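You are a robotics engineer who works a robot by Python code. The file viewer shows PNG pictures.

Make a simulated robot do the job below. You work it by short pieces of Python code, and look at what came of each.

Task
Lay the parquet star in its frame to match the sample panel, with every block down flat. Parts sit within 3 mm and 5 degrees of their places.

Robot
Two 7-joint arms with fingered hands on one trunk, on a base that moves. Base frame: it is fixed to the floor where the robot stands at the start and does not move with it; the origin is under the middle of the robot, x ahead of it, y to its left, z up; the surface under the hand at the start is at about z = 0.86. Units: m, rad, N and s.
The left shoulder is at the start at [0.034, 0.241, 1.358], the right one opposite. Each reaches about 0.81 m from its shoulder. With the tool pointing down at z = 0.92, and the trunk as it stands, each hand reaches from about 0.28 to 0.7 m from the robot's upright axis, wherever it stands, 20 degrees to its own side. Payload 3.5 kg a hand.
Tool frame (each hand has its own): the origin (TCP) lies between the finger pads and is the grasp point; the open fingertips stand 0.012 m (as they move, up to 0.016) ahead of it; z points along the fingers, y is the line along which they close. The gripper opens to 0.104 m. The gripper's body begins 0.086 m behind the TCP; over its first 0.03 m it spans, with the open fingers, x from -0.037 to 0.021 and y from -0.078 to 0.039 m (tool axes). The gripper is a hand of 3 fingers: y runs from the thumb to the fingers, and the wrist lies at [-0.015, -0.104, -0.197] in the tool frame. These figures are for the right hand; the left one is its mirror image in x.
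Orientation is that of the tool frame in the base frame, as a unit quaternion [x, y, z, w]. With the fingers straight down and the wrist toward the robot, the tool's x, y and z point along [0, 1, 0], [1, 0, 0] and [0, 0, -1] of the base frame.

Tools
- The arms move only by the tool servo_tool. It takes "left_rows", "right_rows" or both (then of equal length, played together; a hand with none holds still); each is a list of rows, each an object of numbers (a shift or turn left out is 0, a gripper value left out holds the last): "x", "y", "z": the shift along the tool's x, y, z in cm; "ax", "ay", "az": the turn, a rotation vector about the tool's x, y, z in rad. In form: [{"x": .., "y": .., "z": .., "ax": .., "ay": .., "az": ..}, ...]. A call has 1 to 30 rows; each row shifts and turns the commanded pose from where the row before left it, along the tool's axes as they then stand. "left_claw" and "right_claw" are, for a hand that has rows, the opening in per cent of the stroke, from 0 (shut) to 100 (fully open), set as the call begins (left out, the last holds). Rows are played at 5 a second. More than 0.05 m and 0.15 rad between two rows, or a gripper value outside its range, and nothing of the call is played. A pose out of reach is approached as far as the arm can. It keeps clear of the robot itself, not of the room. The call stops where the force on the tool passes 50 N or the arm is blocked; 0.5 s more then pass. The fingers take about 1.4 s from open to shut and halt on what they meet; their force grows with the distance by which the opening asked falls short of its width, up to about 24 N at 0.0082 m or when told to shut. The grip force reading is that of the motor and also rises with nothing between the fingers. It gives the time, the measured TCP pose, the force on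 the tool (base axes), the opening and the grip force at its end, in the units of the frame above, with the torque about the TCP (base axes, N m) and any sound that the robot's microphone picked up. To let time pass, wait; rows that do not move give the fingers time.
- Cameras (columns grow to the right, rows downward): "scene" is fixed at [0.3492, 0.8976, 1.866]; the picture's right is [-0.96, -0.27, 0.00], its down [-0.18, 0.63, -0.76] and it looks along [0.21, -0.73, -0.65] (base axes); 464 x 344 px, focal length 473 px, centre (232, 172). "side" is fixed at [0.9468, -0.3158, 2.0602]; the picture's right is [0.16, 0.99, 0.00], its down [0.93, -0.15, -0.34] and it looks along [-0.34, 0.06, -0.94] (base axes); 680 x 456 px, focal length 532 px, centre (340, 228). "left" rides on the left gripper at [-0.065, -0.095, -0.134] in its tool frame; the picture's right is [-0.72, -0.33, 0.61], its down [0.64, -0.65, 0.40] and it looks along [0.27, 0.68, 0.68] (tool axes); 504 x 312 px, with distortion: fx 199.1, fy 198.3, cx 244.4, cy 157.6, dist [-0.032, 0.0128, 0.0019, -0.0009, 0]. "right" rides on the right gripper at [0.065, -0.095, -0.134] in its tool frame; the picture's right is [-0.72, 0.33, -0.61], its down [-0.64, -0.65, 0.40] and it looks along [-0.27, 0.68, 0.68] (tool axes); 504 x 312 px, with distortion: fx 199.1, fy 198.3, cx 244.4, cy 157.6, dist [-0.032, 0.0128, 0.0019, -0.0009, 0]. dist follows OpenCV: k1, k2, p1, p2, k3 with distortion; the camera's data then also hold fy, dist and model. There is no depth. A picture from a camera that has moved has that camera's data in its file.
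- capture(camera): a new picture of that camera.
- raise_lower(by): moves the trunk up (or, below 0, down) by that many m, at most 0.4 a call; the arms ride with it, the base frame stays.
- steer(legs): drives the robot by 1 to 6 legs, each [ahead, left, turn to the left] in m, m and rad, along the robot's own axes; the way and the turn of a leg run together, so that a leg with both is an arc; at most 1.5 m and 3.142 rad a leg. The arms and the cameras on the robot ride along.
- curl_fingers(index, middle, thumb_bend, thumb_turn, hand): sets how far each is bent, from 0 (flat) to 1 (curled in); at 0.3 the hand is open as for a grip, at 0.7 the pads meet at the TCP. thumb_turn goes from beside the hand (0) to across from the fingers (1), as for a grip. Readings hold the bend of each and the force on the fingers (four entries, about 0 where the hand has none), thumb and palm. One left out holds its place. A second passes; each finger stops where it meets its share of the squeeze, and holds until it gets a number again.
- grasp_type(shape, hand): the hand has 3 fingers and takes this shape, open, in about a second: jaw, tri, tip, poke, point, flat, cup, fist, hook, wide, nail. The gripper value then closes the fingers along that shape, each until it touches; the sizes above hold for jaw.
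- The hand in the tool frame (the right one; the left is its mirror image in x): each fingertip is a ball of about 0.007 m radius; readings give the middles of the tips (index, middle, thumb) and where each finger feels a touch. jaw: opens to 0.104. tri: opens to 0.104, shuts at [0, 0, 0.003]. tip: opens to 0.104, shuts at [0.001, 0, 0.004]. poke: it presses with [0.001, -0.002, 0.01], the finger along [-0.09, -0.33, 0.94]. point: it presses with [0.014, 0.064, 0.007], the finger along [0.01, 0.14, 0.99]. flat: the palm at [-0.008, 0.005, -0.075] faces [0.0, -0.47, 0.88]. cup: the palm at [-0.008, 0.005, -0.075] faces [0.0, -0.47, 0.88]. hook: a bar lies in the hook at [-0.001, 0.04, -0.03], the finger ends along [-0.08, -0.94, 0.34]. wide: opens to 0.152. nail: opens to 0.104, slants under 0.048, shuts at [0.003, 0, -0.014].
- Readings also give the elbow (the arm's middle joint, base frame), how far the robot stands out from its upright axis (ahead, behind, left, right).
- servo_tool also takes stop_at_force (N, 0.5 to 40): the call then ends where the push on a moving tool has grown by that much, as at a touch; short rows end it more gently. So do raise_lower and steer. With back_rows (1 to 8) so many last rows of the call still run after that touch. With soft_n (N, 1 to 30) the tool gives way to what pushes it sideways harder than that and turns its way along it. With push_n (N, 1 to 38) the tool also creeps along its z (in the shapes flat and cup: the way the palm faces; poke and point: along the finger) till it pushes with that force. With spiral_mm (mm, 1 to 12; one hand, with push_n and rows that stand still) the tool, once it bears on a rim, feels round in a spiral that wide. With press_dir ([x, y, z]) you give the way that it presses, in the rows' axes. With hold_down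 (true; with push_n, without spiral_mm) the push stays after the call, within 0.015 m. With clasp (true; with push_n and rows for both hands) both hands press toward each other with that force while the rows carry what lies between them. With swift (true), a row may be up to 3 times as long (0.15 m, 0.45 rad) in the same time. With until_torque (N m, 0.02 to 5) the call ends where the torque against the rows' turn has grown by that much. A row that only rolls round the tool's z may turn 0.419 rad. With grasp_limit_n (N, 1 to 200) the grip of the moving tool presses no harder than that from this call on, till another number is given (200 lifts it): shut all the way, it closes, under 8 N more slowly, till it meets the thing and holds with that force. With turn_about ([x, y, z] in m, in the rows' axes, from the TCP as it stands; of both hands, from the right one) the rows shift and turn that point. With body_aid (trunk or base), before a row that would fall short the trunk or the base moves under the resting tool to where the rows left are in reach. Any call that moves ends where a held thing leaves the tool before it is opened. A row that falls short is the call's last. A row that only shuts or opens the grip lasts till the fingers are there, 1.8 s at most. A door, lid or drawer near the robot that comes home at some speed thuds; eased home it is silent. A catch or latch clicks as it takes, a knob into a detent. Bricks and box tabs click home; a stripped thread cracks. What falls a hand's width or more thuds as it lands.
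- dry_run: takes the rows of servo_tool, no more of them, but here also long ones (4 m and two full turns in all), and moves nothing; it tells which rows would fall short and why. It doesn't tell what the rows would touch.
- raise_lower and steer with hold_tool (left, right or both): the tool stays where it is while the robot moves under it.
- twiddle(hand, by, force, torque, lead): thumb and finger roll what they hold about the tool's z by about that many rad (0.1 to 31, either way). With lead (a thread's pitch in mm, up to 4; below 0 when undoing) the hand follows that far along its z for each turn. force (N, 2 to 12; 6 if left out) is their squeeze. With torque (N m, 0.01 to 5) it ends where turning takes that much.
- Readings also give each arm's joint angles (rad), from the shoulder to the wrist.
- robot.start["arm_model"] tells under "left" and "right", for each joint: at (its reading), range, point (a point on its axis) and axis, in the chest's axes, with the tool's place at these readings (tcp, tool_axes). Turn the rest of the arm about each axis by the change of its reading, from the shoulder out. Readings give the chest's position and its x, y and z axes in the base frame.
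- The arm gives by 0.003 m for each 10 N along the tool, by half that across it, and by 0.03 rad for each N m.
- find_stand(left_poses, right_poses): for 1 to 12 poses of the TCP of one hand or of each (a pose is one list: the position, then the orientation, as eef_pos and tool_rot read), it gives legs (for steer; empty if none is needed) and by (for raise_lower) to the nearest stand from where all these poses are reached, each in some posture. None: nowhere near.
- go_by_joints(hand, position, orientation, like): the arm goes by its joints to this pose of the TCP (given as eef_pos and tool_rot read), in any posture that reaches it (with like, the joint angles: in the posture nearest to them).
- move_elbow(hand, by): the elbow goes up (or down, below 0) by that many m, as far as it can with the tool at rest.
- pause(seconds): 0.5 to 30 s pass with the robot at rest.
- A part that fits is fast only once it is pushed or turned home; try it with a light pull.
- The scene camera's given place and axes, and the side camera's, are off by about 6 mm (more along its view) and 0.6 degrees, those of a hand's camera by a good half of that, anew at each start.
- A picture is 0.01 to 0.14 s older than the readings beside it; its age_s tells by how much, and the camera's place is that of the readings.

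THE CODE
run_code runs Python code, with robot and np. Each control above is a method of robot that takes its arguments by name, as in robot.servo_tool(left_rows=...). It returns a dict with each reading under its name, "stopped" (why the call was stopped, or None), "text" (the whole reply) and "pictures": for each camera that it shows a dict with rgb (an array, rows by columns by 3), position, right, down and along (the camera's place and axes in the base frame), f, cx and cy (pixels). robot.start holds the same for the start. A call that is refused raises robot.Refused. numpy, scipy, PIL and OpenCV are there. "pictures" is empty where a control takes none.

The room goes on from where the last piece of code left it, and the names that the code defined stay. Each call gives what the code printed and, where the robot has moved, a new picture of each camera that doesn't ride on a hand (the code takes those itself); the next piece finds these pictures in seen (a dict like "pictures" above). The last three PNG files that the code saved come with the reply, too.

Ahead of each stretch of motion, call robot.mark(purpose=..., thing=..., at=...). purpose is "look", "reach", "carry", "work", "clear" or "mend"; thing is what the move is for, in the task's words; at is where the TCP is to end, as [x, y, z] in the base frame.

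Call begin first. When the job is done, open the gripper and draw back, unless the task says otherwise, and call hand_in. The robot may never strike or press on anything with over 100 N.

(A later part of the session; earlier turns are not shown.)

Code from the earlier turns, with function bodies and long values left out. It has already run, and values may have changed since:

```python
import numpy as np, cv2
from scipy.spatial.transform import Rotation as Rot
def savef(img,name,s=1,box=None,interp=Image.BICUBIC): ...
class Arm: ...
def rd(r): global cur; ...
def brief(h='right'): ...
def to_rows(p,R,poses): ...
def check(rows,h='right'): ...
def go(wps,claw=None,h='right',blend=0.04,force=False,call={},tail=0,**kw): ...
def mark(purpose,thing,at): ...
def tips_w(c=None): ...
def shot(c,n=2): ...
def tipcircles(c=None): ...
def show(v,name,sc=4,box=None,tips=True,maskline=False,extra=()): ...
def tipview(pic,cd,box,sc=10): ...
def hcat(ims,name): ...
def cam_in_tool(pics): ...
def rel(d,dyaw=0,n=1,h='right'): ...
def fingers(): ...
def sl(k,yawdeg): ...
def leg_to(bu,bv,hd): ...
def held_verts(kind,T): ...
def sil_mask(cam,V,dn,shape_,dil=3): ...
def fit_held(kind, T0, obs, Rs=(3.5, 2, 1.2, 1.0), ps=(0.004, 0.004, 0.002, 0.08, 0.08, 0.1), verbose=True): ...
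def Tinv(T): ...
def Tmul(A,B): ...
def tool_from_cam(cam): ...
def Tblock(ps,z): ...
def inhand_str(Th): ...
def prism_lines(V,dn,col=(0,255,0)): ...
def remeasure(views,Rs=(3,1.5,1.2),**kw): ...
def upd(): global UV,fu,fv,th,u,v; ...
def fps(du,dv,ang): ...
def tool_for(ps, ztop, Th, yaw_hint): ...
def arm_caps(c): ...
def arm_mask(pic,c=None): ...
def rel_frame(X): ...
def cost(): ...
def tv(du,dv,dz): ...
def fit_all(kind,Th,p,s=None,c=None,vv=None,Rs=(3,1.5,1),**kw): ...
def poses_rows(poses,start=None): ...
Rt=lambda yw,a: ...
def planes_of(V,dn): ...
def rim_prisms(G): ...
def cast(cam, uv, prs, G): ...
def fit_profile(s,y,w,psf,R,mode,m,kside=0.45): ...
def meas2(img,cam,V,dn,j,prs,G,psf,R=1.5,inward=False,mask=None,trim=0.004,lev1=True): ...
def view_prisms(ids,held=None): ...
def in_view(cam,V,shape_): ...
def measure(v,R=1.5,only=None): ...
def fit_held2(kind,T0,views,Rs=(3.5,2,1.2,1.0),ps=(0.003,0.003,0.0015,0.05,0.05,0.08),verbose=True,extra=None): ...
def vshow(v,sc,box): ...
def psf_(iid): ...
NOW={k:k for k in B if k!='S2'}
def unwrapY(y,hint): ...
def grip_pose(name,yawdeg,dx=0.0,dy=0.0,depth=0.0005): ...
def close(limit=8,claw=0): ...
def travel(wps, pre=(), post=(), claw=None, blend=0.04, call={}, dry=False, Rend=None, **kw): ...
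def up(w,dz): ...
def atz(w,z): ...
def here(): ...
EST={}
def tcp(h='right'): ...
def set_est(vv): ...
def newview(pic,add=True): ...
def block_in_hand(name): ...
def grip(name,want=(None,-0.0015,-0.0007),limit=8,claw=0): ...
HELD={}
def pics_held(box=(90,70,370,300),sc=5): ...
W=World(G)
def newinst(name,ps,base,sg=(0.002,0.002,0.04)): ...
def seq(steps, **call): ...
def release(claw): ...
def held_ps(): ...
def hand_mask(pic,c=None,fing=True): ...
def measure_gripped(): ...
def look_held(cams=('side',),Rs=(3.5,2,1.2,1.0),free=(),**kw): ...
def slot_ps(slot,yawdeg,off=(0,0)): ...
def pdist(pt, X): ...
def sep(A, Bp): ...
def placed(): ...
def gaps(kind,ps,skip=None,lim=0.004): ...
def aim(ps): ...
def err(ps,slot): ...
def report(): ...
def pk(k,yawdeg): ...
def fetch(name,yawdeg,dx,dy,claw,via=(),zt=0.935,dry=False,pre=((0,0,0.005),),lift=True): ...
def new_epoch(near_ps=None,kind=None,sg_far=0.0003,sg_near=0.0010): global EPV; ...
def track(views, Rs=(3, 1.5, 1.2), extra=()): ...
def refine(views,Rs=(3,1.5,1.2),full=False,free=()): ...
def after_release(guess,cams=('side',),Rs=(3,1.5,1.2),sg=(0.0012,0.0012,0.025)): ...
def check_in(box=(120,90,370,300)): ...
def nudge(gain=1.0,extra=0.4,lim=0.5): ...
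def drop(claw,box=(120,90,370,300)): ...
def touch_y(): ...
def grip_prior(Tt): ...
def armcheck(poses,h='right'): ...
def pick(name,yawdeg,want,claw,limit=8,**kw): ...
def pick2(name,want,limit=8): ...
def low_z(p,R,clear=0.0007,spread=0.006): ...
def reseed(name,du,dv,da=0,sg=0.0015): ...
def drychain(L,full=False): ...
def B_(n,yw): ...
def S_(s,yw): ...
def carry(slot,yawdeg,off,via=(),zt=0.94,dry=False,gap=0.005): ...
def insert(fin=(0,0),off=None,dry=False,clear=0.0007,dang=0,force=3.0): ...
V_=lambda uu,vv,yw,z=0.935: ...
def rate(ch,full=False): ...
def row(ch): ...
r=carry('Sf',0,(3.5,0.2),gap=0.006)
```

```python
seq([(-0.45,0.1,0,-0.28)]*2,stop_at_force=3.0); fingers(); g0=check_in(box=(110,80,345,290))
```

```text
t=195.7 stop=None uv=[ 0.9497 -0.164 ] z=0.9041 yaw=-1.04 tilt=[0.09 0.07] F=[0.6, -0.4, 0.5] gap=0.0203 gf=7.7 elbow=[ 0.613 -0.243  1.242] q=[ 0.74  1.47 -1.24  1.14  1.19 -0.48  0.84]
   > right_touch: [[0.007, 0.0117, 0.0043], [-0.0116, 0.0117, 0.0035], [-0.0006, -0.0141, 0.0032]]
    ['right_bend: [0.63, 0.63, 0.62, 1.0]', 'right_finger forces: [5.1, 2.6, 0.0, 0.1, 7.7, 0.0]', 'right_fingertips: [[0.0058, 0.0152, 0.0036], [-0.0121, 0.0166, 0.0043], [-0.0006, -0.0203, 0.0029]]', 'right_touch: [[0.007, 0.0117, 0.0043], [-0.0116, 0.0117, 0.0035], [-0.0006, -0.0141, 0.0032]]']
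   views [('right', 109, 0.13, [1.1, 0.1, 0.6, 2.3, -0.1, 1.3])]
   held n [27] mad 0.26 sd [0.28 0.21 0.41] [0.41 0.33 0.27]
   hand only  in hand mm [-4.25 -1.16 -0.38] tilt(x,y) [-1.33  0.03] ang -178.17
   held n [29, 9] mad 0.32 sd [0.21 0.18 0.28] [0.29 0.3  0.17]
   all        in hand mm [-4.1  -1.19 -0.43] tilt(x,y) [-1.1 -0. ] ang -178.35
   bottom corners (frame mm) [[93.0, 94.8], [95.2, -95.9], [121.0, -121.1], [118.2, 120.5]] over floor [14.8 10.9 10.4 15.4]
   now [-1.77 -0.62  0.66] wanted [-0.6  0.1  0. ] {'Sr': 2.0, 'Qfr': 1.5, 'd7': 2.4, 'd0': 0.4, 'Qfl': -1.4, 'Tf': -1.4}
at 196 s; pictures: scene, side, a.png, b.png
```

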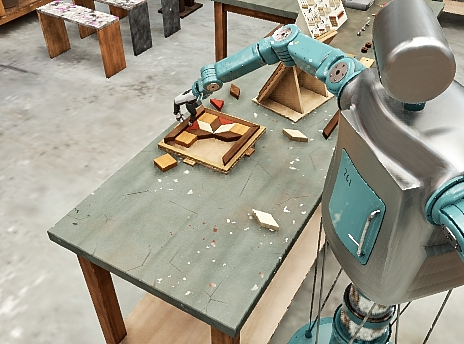

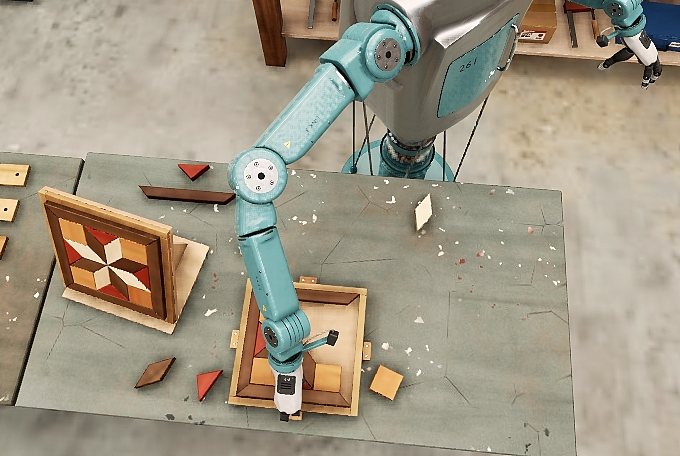

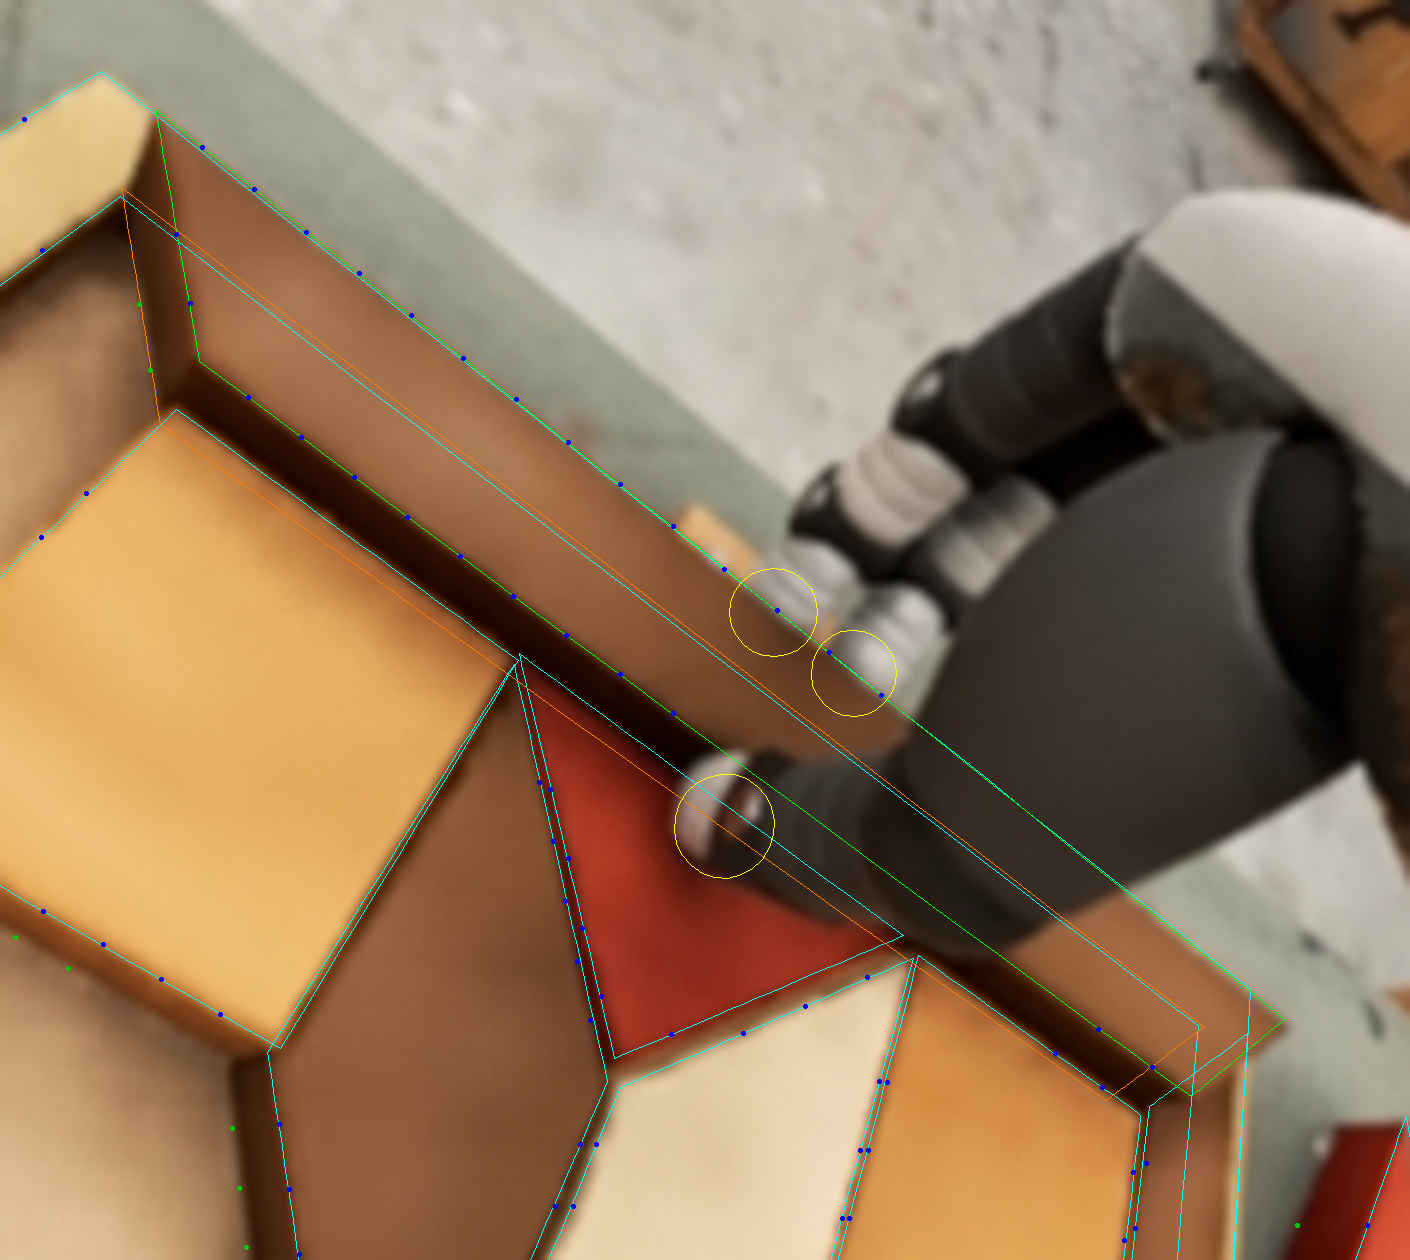

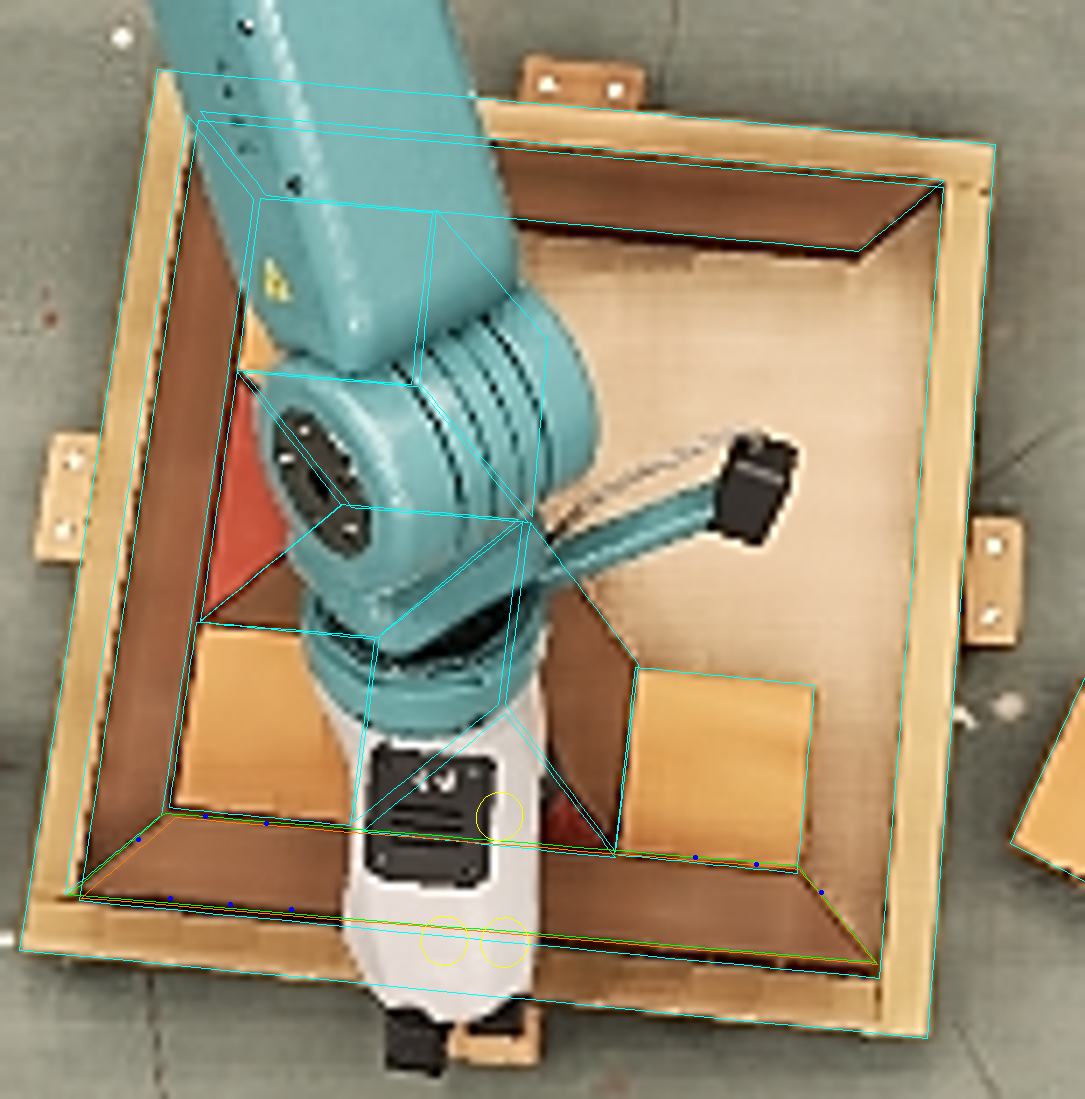

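```python
reseed('Q1',-2.1,-0.3,0.3); reseed('T2',-1.9,0.2,0)
k=drop(32,box=(110,80,345,290))
```

```text
t=197.1 stop=None uv=[ 0.9496 -0.1637] z=0.9042 yaw=-1.04 tilt=[0.09 0.07] F=[-0.1, -0.2, -0.2] gap=0.0313 gf=0.1 elbow=[ 0.613 -0.243  1.242] q=[ 0.74  1.47 -1.24  1.14  1.19 -0.48  0.84]
    ['right_bend: [0.57, 0.57, 0.58, 1.0]', 'right_finger forces: [0.0, 0.0, 0.1, 0.1, 0.0, 0.1]', 'right_fingertips: [[0.0058, 0.0231, 0.0037], [-0.0122, 0.0232, 0.0035], [-0.0004, -0.025, 0.003]]']
   views [('right', 151, 0.14, [0.6, -0.1, 0.3, 1.3, -0.7, 1.0]), ('side', 126, 0.14, '')]
   laid S3 [ 0.47  0.31 -0.86] drop shift [ 2.24  0.93 -1.52] sd [0.1  0.14 0.08]
   S2 Sr [-0.08 -2.1  -0.41] {'Qnr': 1.2, 'Tr': 2.0, 'd6': 2.2, 'Qfr': 1.4, 'Sf': 2.0}
   S4 Sn [-0.87  1.07 -0.2 ] {'Qnr': 0.4, 'd4': -0.4}
   Q2 Qnr [-0.98 -0.68  0.41] {'Sr': 1.2, 'Sn': 0.4, 'd4': 1.4, 'd5': 0.4, 'Tr': 0.4}
   D2 d4 [-2.75  1.25  1.6 ] {'Sn': -0.4, 'Qnr': 1.4, 'd5': 1.0, 'd0': 1.3}
   L4 d5 [-1.27  1.74  0.59] {'Qnr': 0.4, 'd4': 1.0, 'Tr': 1.4, 'd6': -0.7, 'd7': 0.2, 'd0': 0.5}
   T3 Tr [-1.68 -0.52 -0.05] {'Sr': 2.0, 'Qnr': 0.4, 'd5': 1.4, 'd6': -0.4, 'Qfr': 0.4}
   D3 d6 [-2.35 -1.17  0.57] {'Sr': 2.2, 'd5': -0.7, 'Tr': -0.4, 'Qfr': -0.2, 'd7': 0.3}
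   Q3 Qfr [-2.55 -1.59 -0.13] {'Sr': 1.4, 'Tr': 0.4, 'd6': -0.2, 'd7': 0.7, 'Tf': 2.2, 'Sf': 2.2}
   L3 d7 [-2.6  -0.87 -0.77] {'d5': 0.2, 'd6': 0.3, 'Qfr': 0.7, 'd0': 2.0, 'Tf': 1.0}
   D1 d0 [-2.57  0.75 -1.13] {'d4': 1.3, 'd5': 0.5, 'd7': 2.0, 'Qfl': -0.8, 'Tf': 1.5}
   Q1 Qfl [-1.26 -0.73 -0.48] {'d0': -0.8, 'Tf': 1.2}
   T2 Tf [-2.35 -0.56 -0.98] {'Qfr': 2.2, 'd7': 1.0, 'd0': 1.5, 'Qfl': 1.2}
   S3 Sf [ 0.47  0.31 -0.86] {'Sr': 2.0, 'Qfr': 2.2}
at 197 s; pictures: scene, side, a.png, b.png
```

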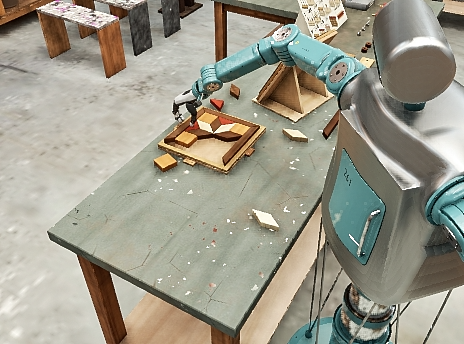

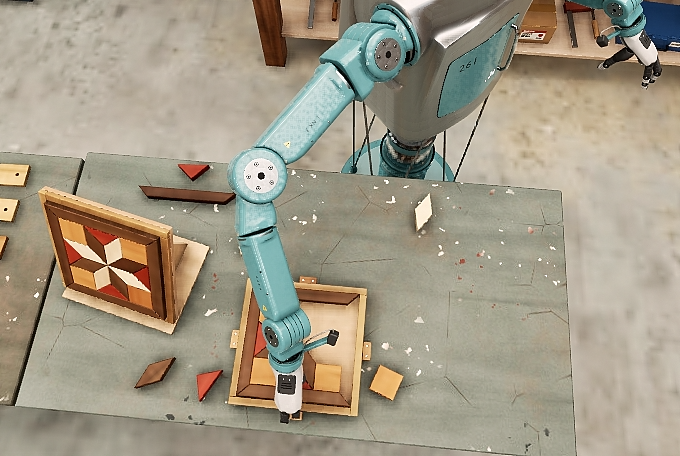

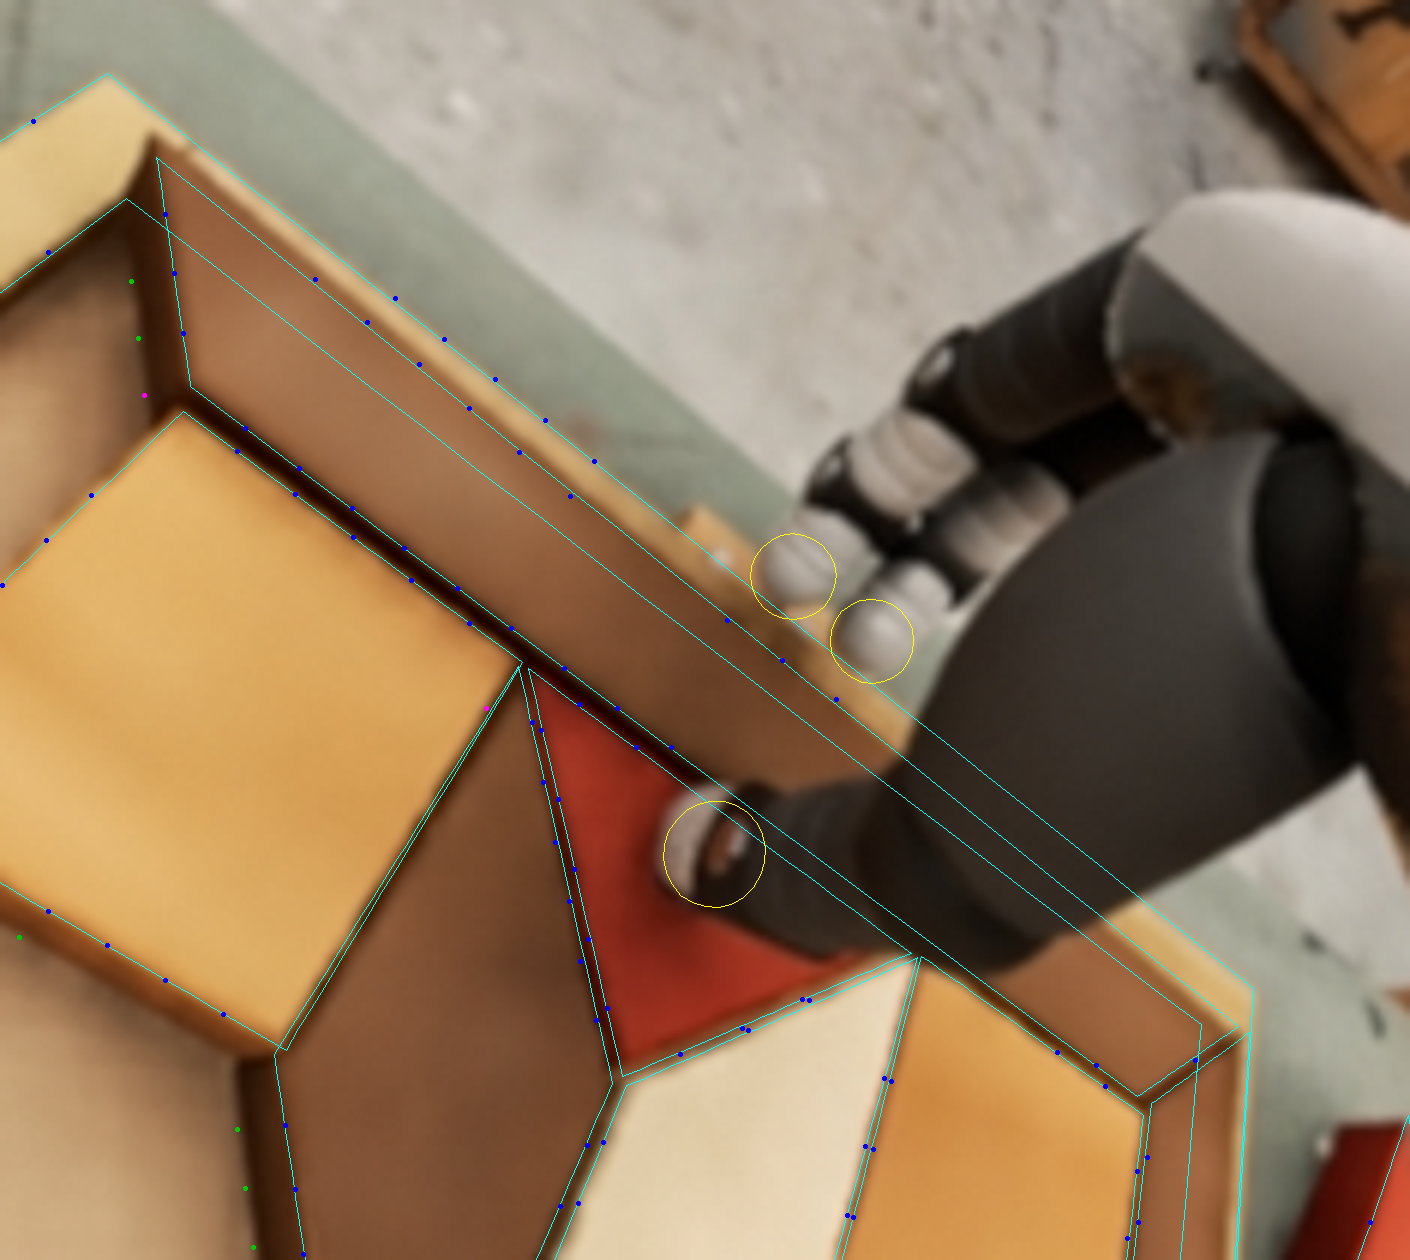

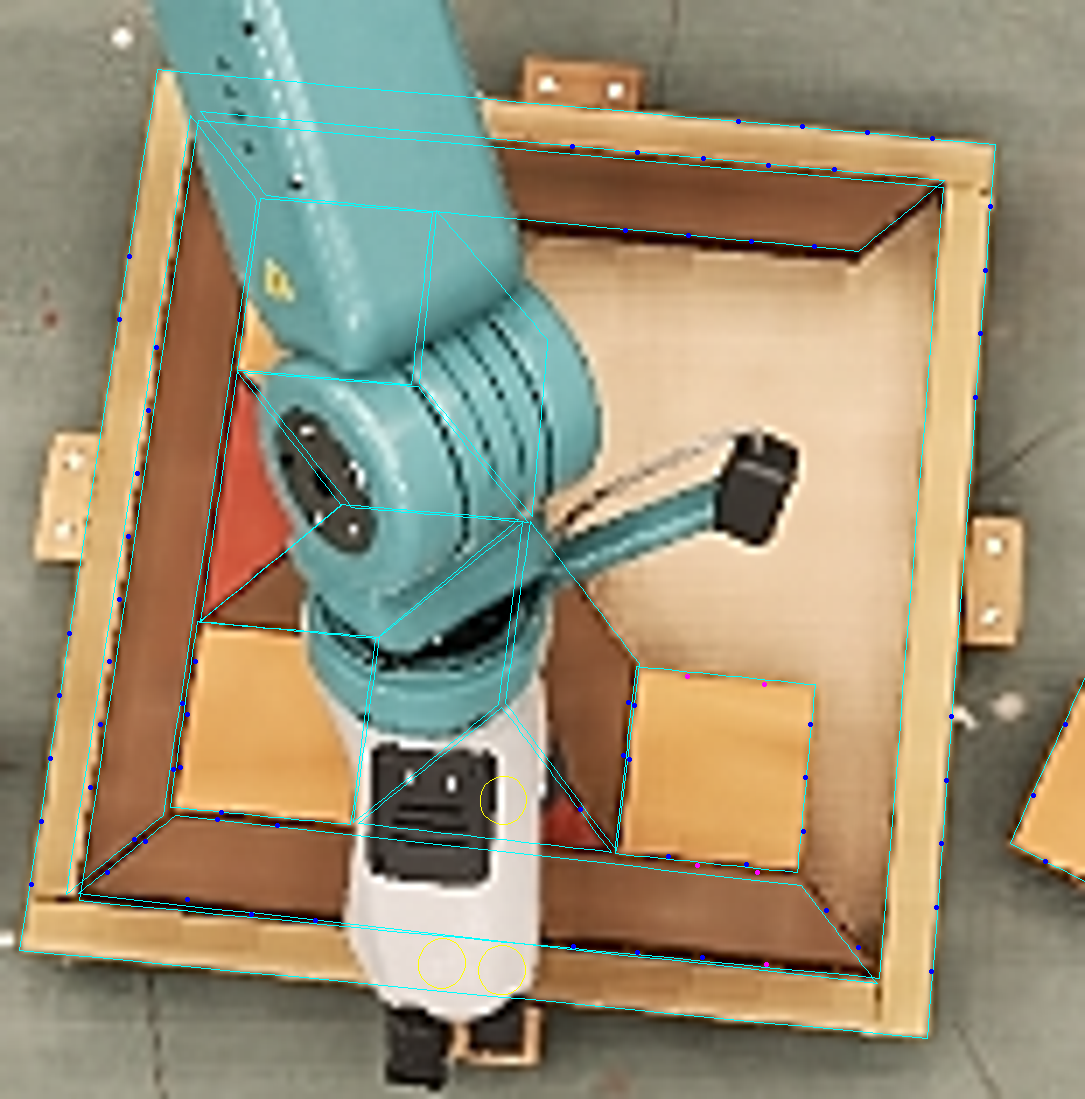

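```python
src='''
def fit6(name,views,T0=None,ps=(0.003,0.003,0.005,0.08,0.08,0.03),Rs=(4,3,2,1.2,1.0)):
    k=NOW[name]; o=W.I[k]; T0=T0 or Tblock(o['ps'],W.G[o['base']]+W.G['h']); vs_=[]
    for v_ in views:
        x=dict(v_); x['ids']=[i for i in v_['ids'] if i!=k]; x['M']={i:m for i,m in v_['M'].items() if i!=k}; vs_.append(x)
    T=fit_held2(name[0],T0,vs_,Rs=Rs,ps=ps); V,dn=held_verts(name[0],T)
    print('   bottom corners',rel_frame(V+dn).round(1).tolist(),'over floor',((V[:,2]+dn[2]-W.G['zf'])*1000).round(1),'top',rel_frame(V).round(1).tolist())
    return T,vs_
'''
open('lib17.py','a').write(src); exec(src)
vws=[newview(shot('right',5),False),newview(shot('side',5),False),newview(shot('scene',5),False)]; vws[0]['d']=HELD['views'][0]['d'].copy()
o=W.I[NOW['S3']]; ps=slot_ps('Sf',0,(-1.2,0.3)); T0=Tblock(ps,W.G['zf']+W.G['h']+0.003); T0=(T0[0],Rot.from_rotvec(tv(1,0,0)*0.025).as_matrix()@T0[1])
T,vs_=fit6('S3',vws[:2],T0)
vshow(vs_[0],6,(110,80,345,290)).save('a.png'); hcat([vshow(vs_[1],7,(225,330,380,425)),vshow(dict(vws[2],held=vs_[0]['held'],ids=['Fo','Fi']),9,(150,95,230,165))],'b.png')
g=255*(np.clip(vws[0]['pic']['img'],0,255)/255)**0.7; savef(g,'c.png',14,(115,90,175,165))
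```

```text
held n [28, 7] mad 0.70 sd [0.24 0.17 0.34] [0.28 0.35 0.16]
   bottom corners [[92.8, 95.5], [95.5, -94.8], [121.4, -120.0], [117.8, 121.3]] over floor [10.5 -0.5 -0.9 13. ] top [[92.0, 94.5], [94.8, -95.9], [120.6, -121.0], [117.1, 120.2]]
at 197 s; pictures: a.png, b.png, c.png
```

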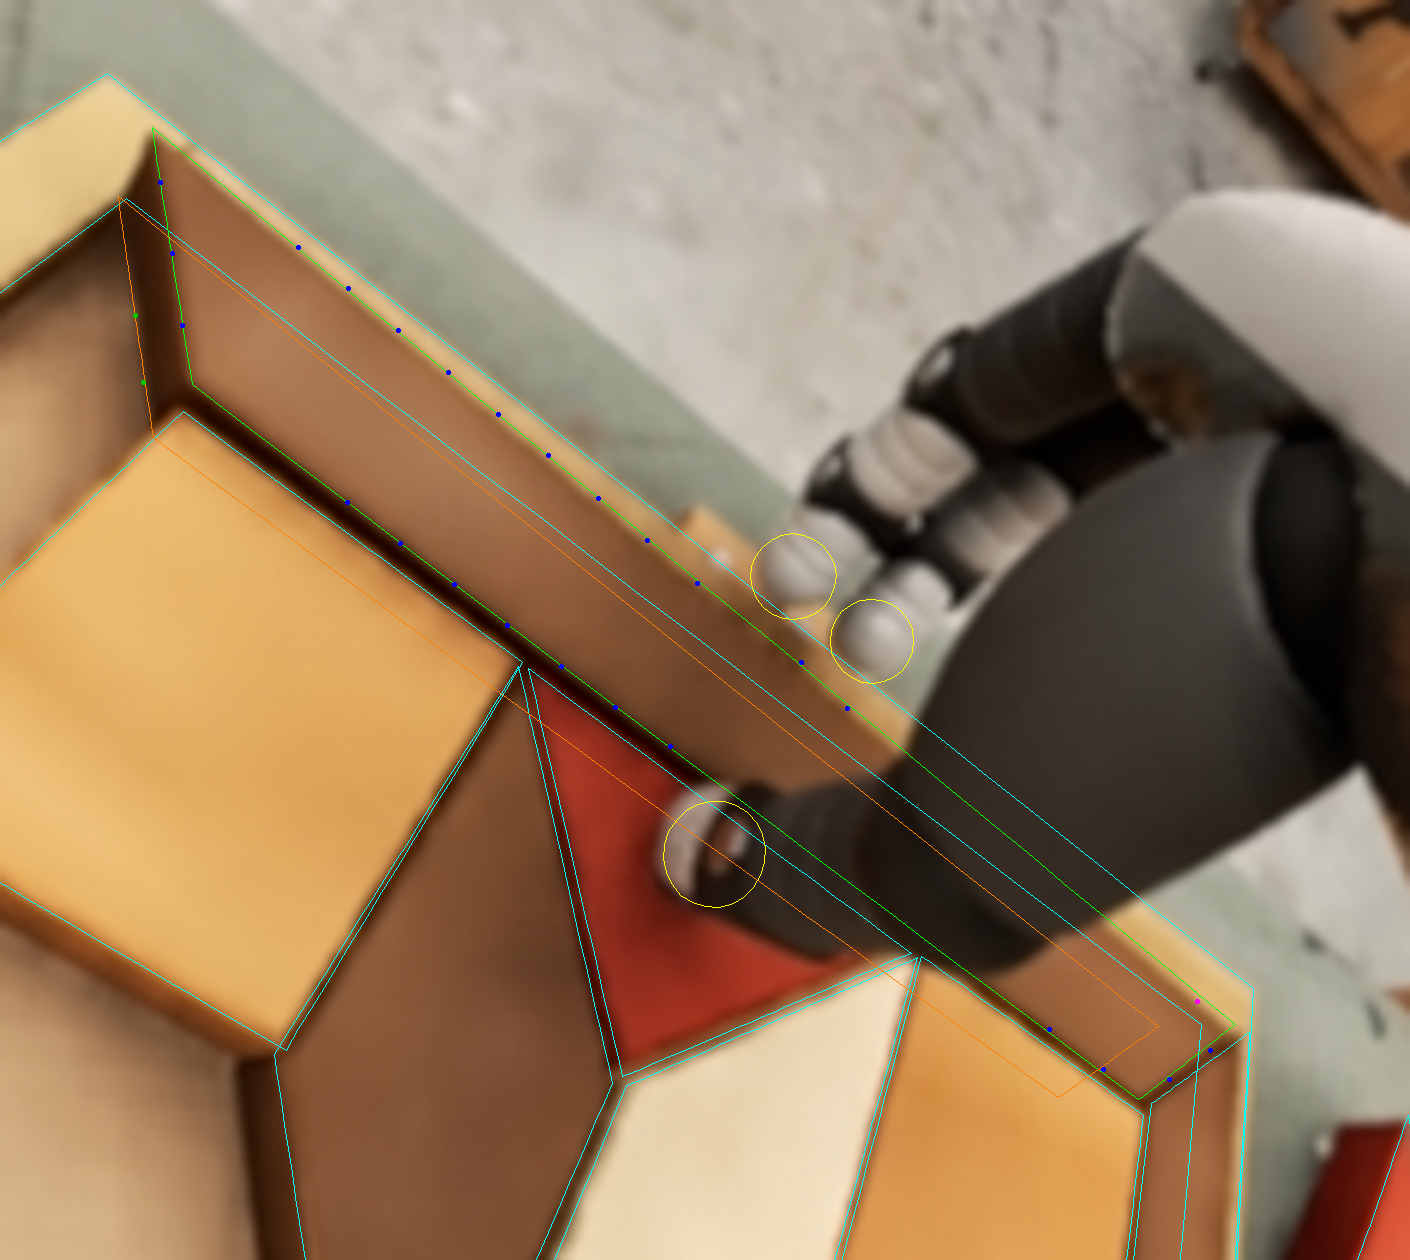

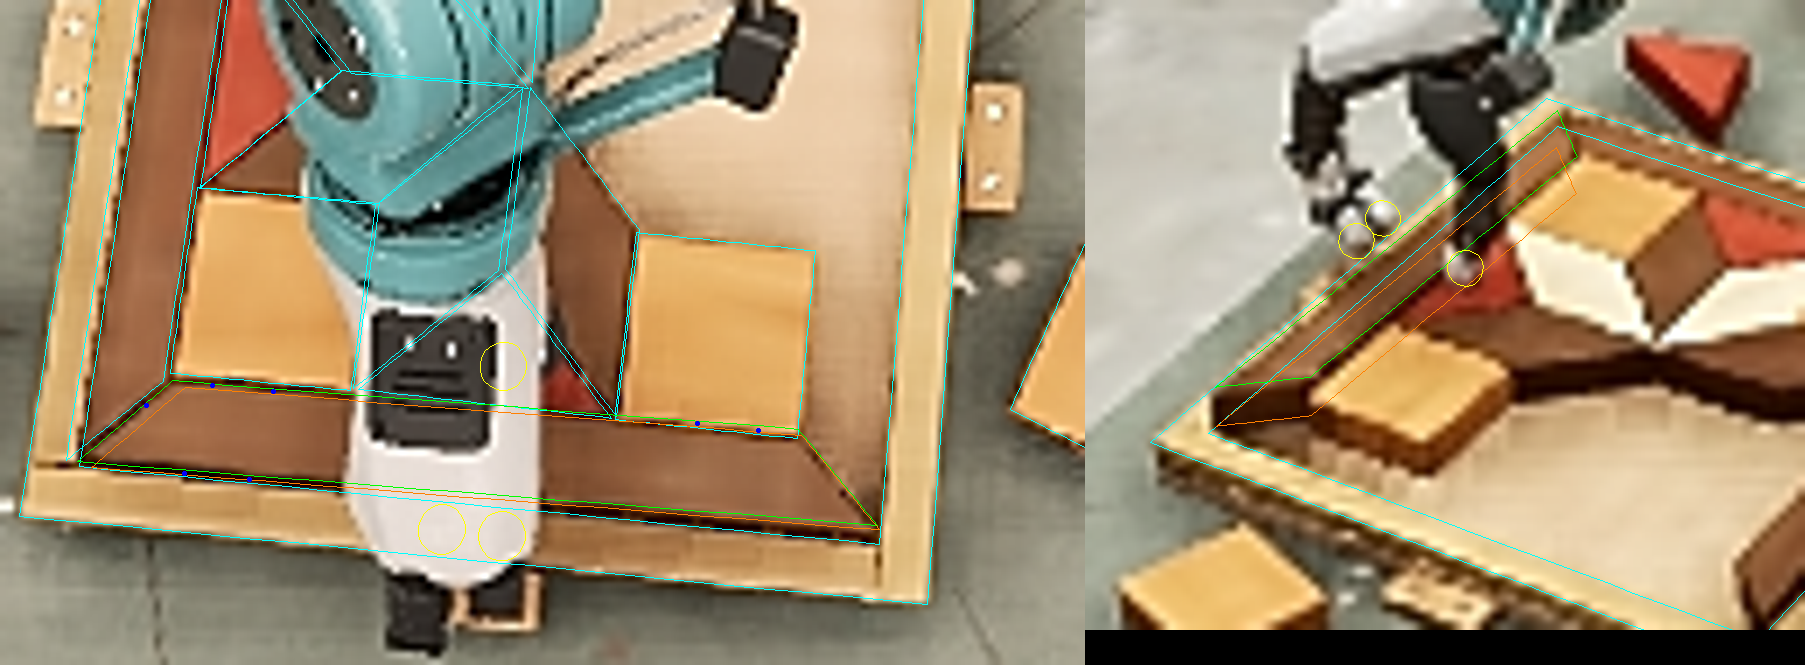

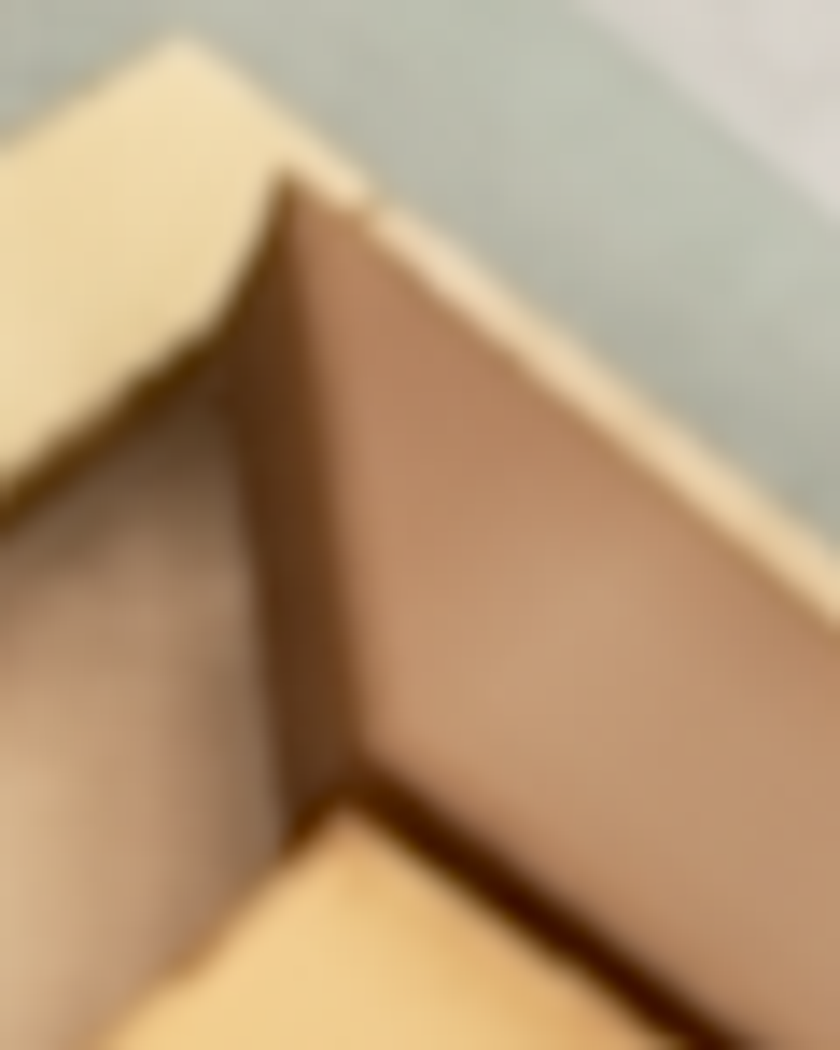

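```python
p0=tcp()[0].copy(); mark('mend','border strip',p0+tv(0.0004,-0.002,0))
e=dict(EST)
rd(robot.servo_tool(right_rows=[dict(x=0.)],right_claw=10,grasp_limit_n=4)); brief(); fingers(); EST.update(t=cur['time'])
p=shot('right',3); savef(p['img'],'a.png',6,(110,80,345,290))
```

```text
t=198.4 stop=None uv=[ 0.9509 -0.1637] z=0.9061 yaw=-1.04 tilt=[ 0.07 -0.09] F=[0.3, -0.5, 2.1] gap=0.0156 gf=3.8 elbow=[ 0.614 -0.245  1.244] q=[ 0.74  1.47 -1.24  1.14  1.2  -0.48  0.84]
   > right_touch: [[0.0058, 0.0094, 0.009], [-0.0135, 0.0107, 0.01], [-0.0046, -0.0128, 0.0098]]
    ['right_bend: [0.67, 0.65, 0.64, 1.0]', 'right_finger forces: [1.3, 0.8, 0.0, 0.0, 1.0, 0.0]', 'right_fingertips: [[0.0068, 0.0141, 0.0029], [-0.0119, 0.0138, 0.0041], [0.0001, -0.0112, 0.0012]]', 'right_touch: [[0.0058, 0.0094, 0.009], [-0.0135, 0.0107, 0.01], [-0.0046, -0.0128, 0.0098]]']
at 198 s; pictures: scene, side, a.png
```

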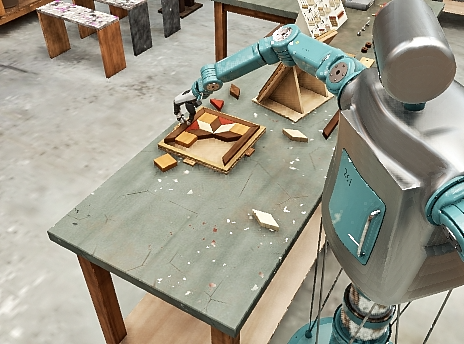

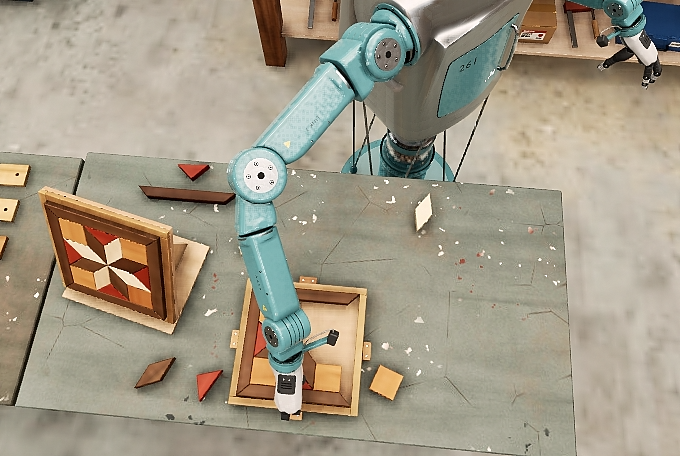

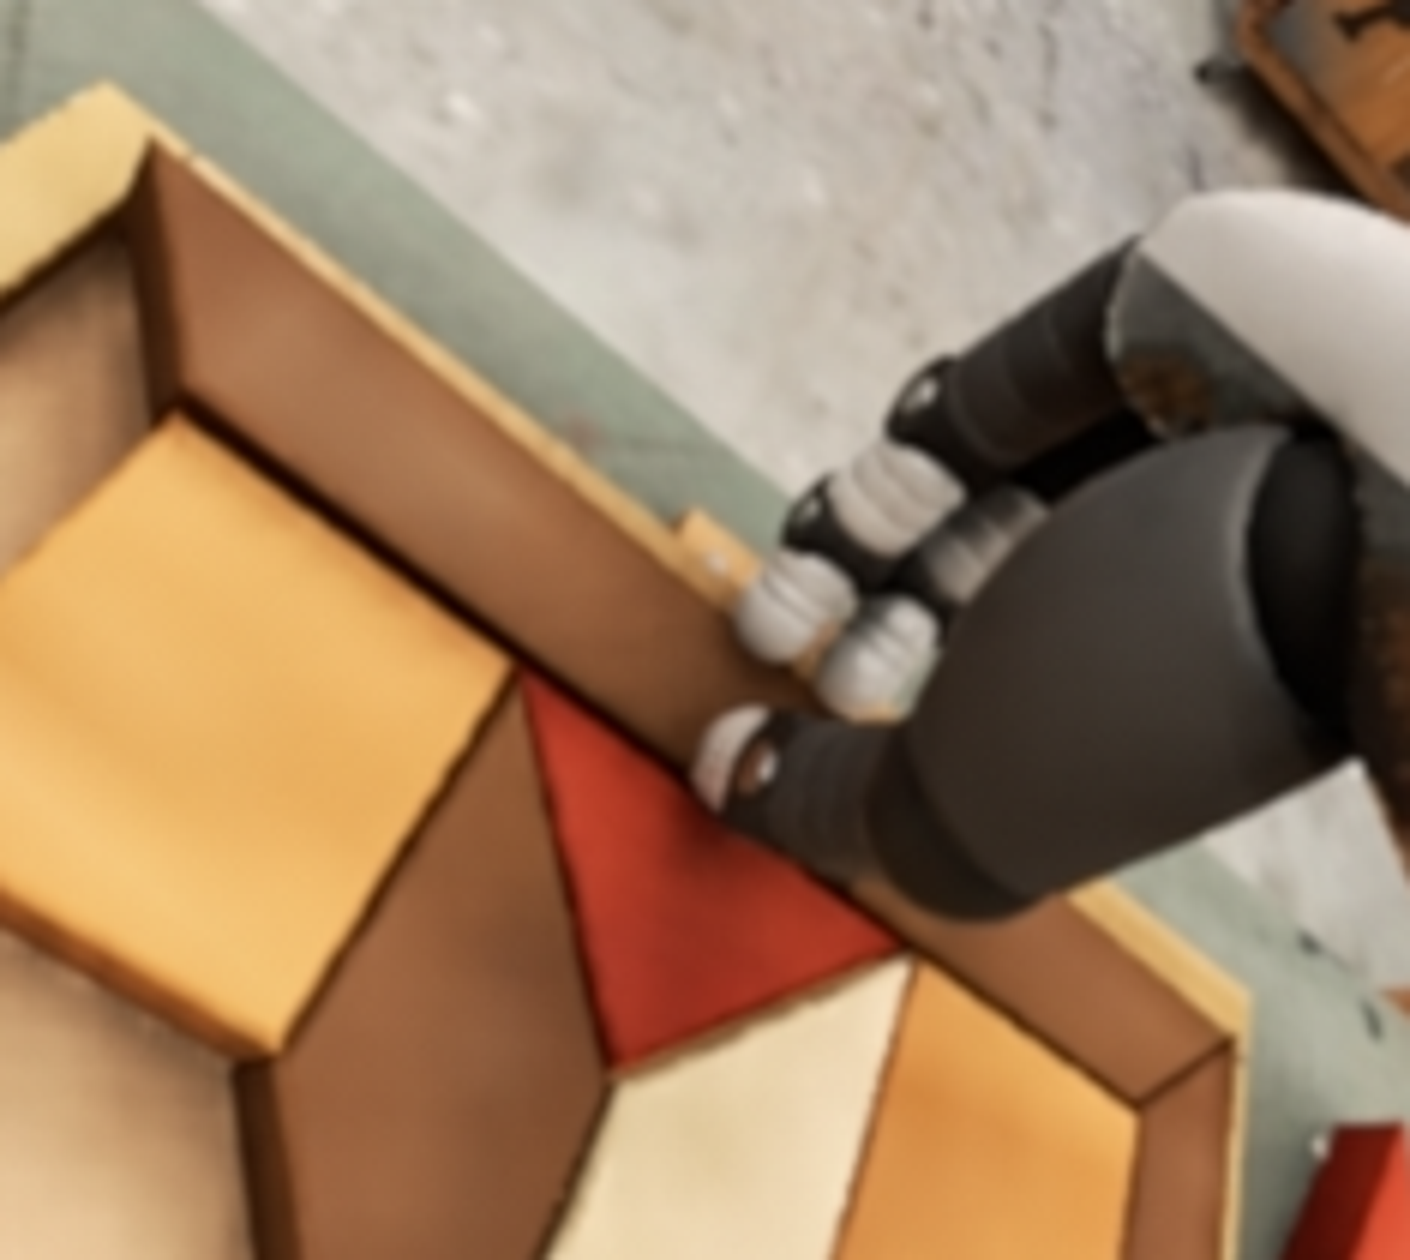

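```python
rd(robot.servo_tool(right_rows=[dict(x=0.)]+[dict(x=-0.1,y=0.012)]*3+[dict(x=0.)],push_n=6)); brief(); fingers()
print(cur['text'][-500:])
p=shot('right',3); savef(p['img'],'a.png',6,(110,80,345,290))
```

```text
t=199.6 stop=None uv=[ 0.9501 -0.1651] z=0.9044 yaw=-1.04 tilt=[ 0.14 -0.18] F=[-0.2, 2.4, 6.1] gap=0.0156 gf=4.2 elbow=[ 0.612 -0.241  1.24 ] q=[ 0.74  1.47 -1.24  1.13  1.22 -0.48  0.82]
   > right_touch: [[0.0062, 0.01, 0.0079], [-0.012, 0.0101, 0.0093], [-0.0042, -0.0128, 0.0106]]
    ['right_bend: [0.67, 0.65, 0.64, 1.0]', 'right_finger forces: [1.9, 1.3, 0.0, 0.0, 3.9, 0.1]', 'right_fingertips: [[0.0058, 0.0125, 0.0022], [-0.0119, 0.0138, 0.0041], [0.0007, -0.0128, 0.0013]]', 'right_touch: [[0.0062, 0.01, 0.0079], [-0.012, 0.0101, 0.0093], [-0.0042, -0.0128, 0.0106]]']
0.0079], [-0.012, 0.0101, 0.0093], [-0.0042, -0.0128, 0.0106]]
right_joint angles: [0.744, 1.468, -1.237, 1.133, 1.215, -0.476, 0.819]
right_elbow: [0.5312, -0.3877, 1.2399]
right joints allow a turn about the tool's z of: [1.396, 0.0]
trunk travel left (down, up): [-0.377, 0.377]
robot x, y, heading: [0.1815, 0.0249, 0.529]
stands out: [0.426, 0.24, 0.468, 0.774]
chest position: [0.2048, 0.0407, 1.2833]
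chest axes: [[0.8595, 0.5058, -0.074], [-0.5072, 0.8618, -0.0007], [0.0635, 0.0381, 0.9973]]
at 200 s; pictures: scene, side, a.png
```

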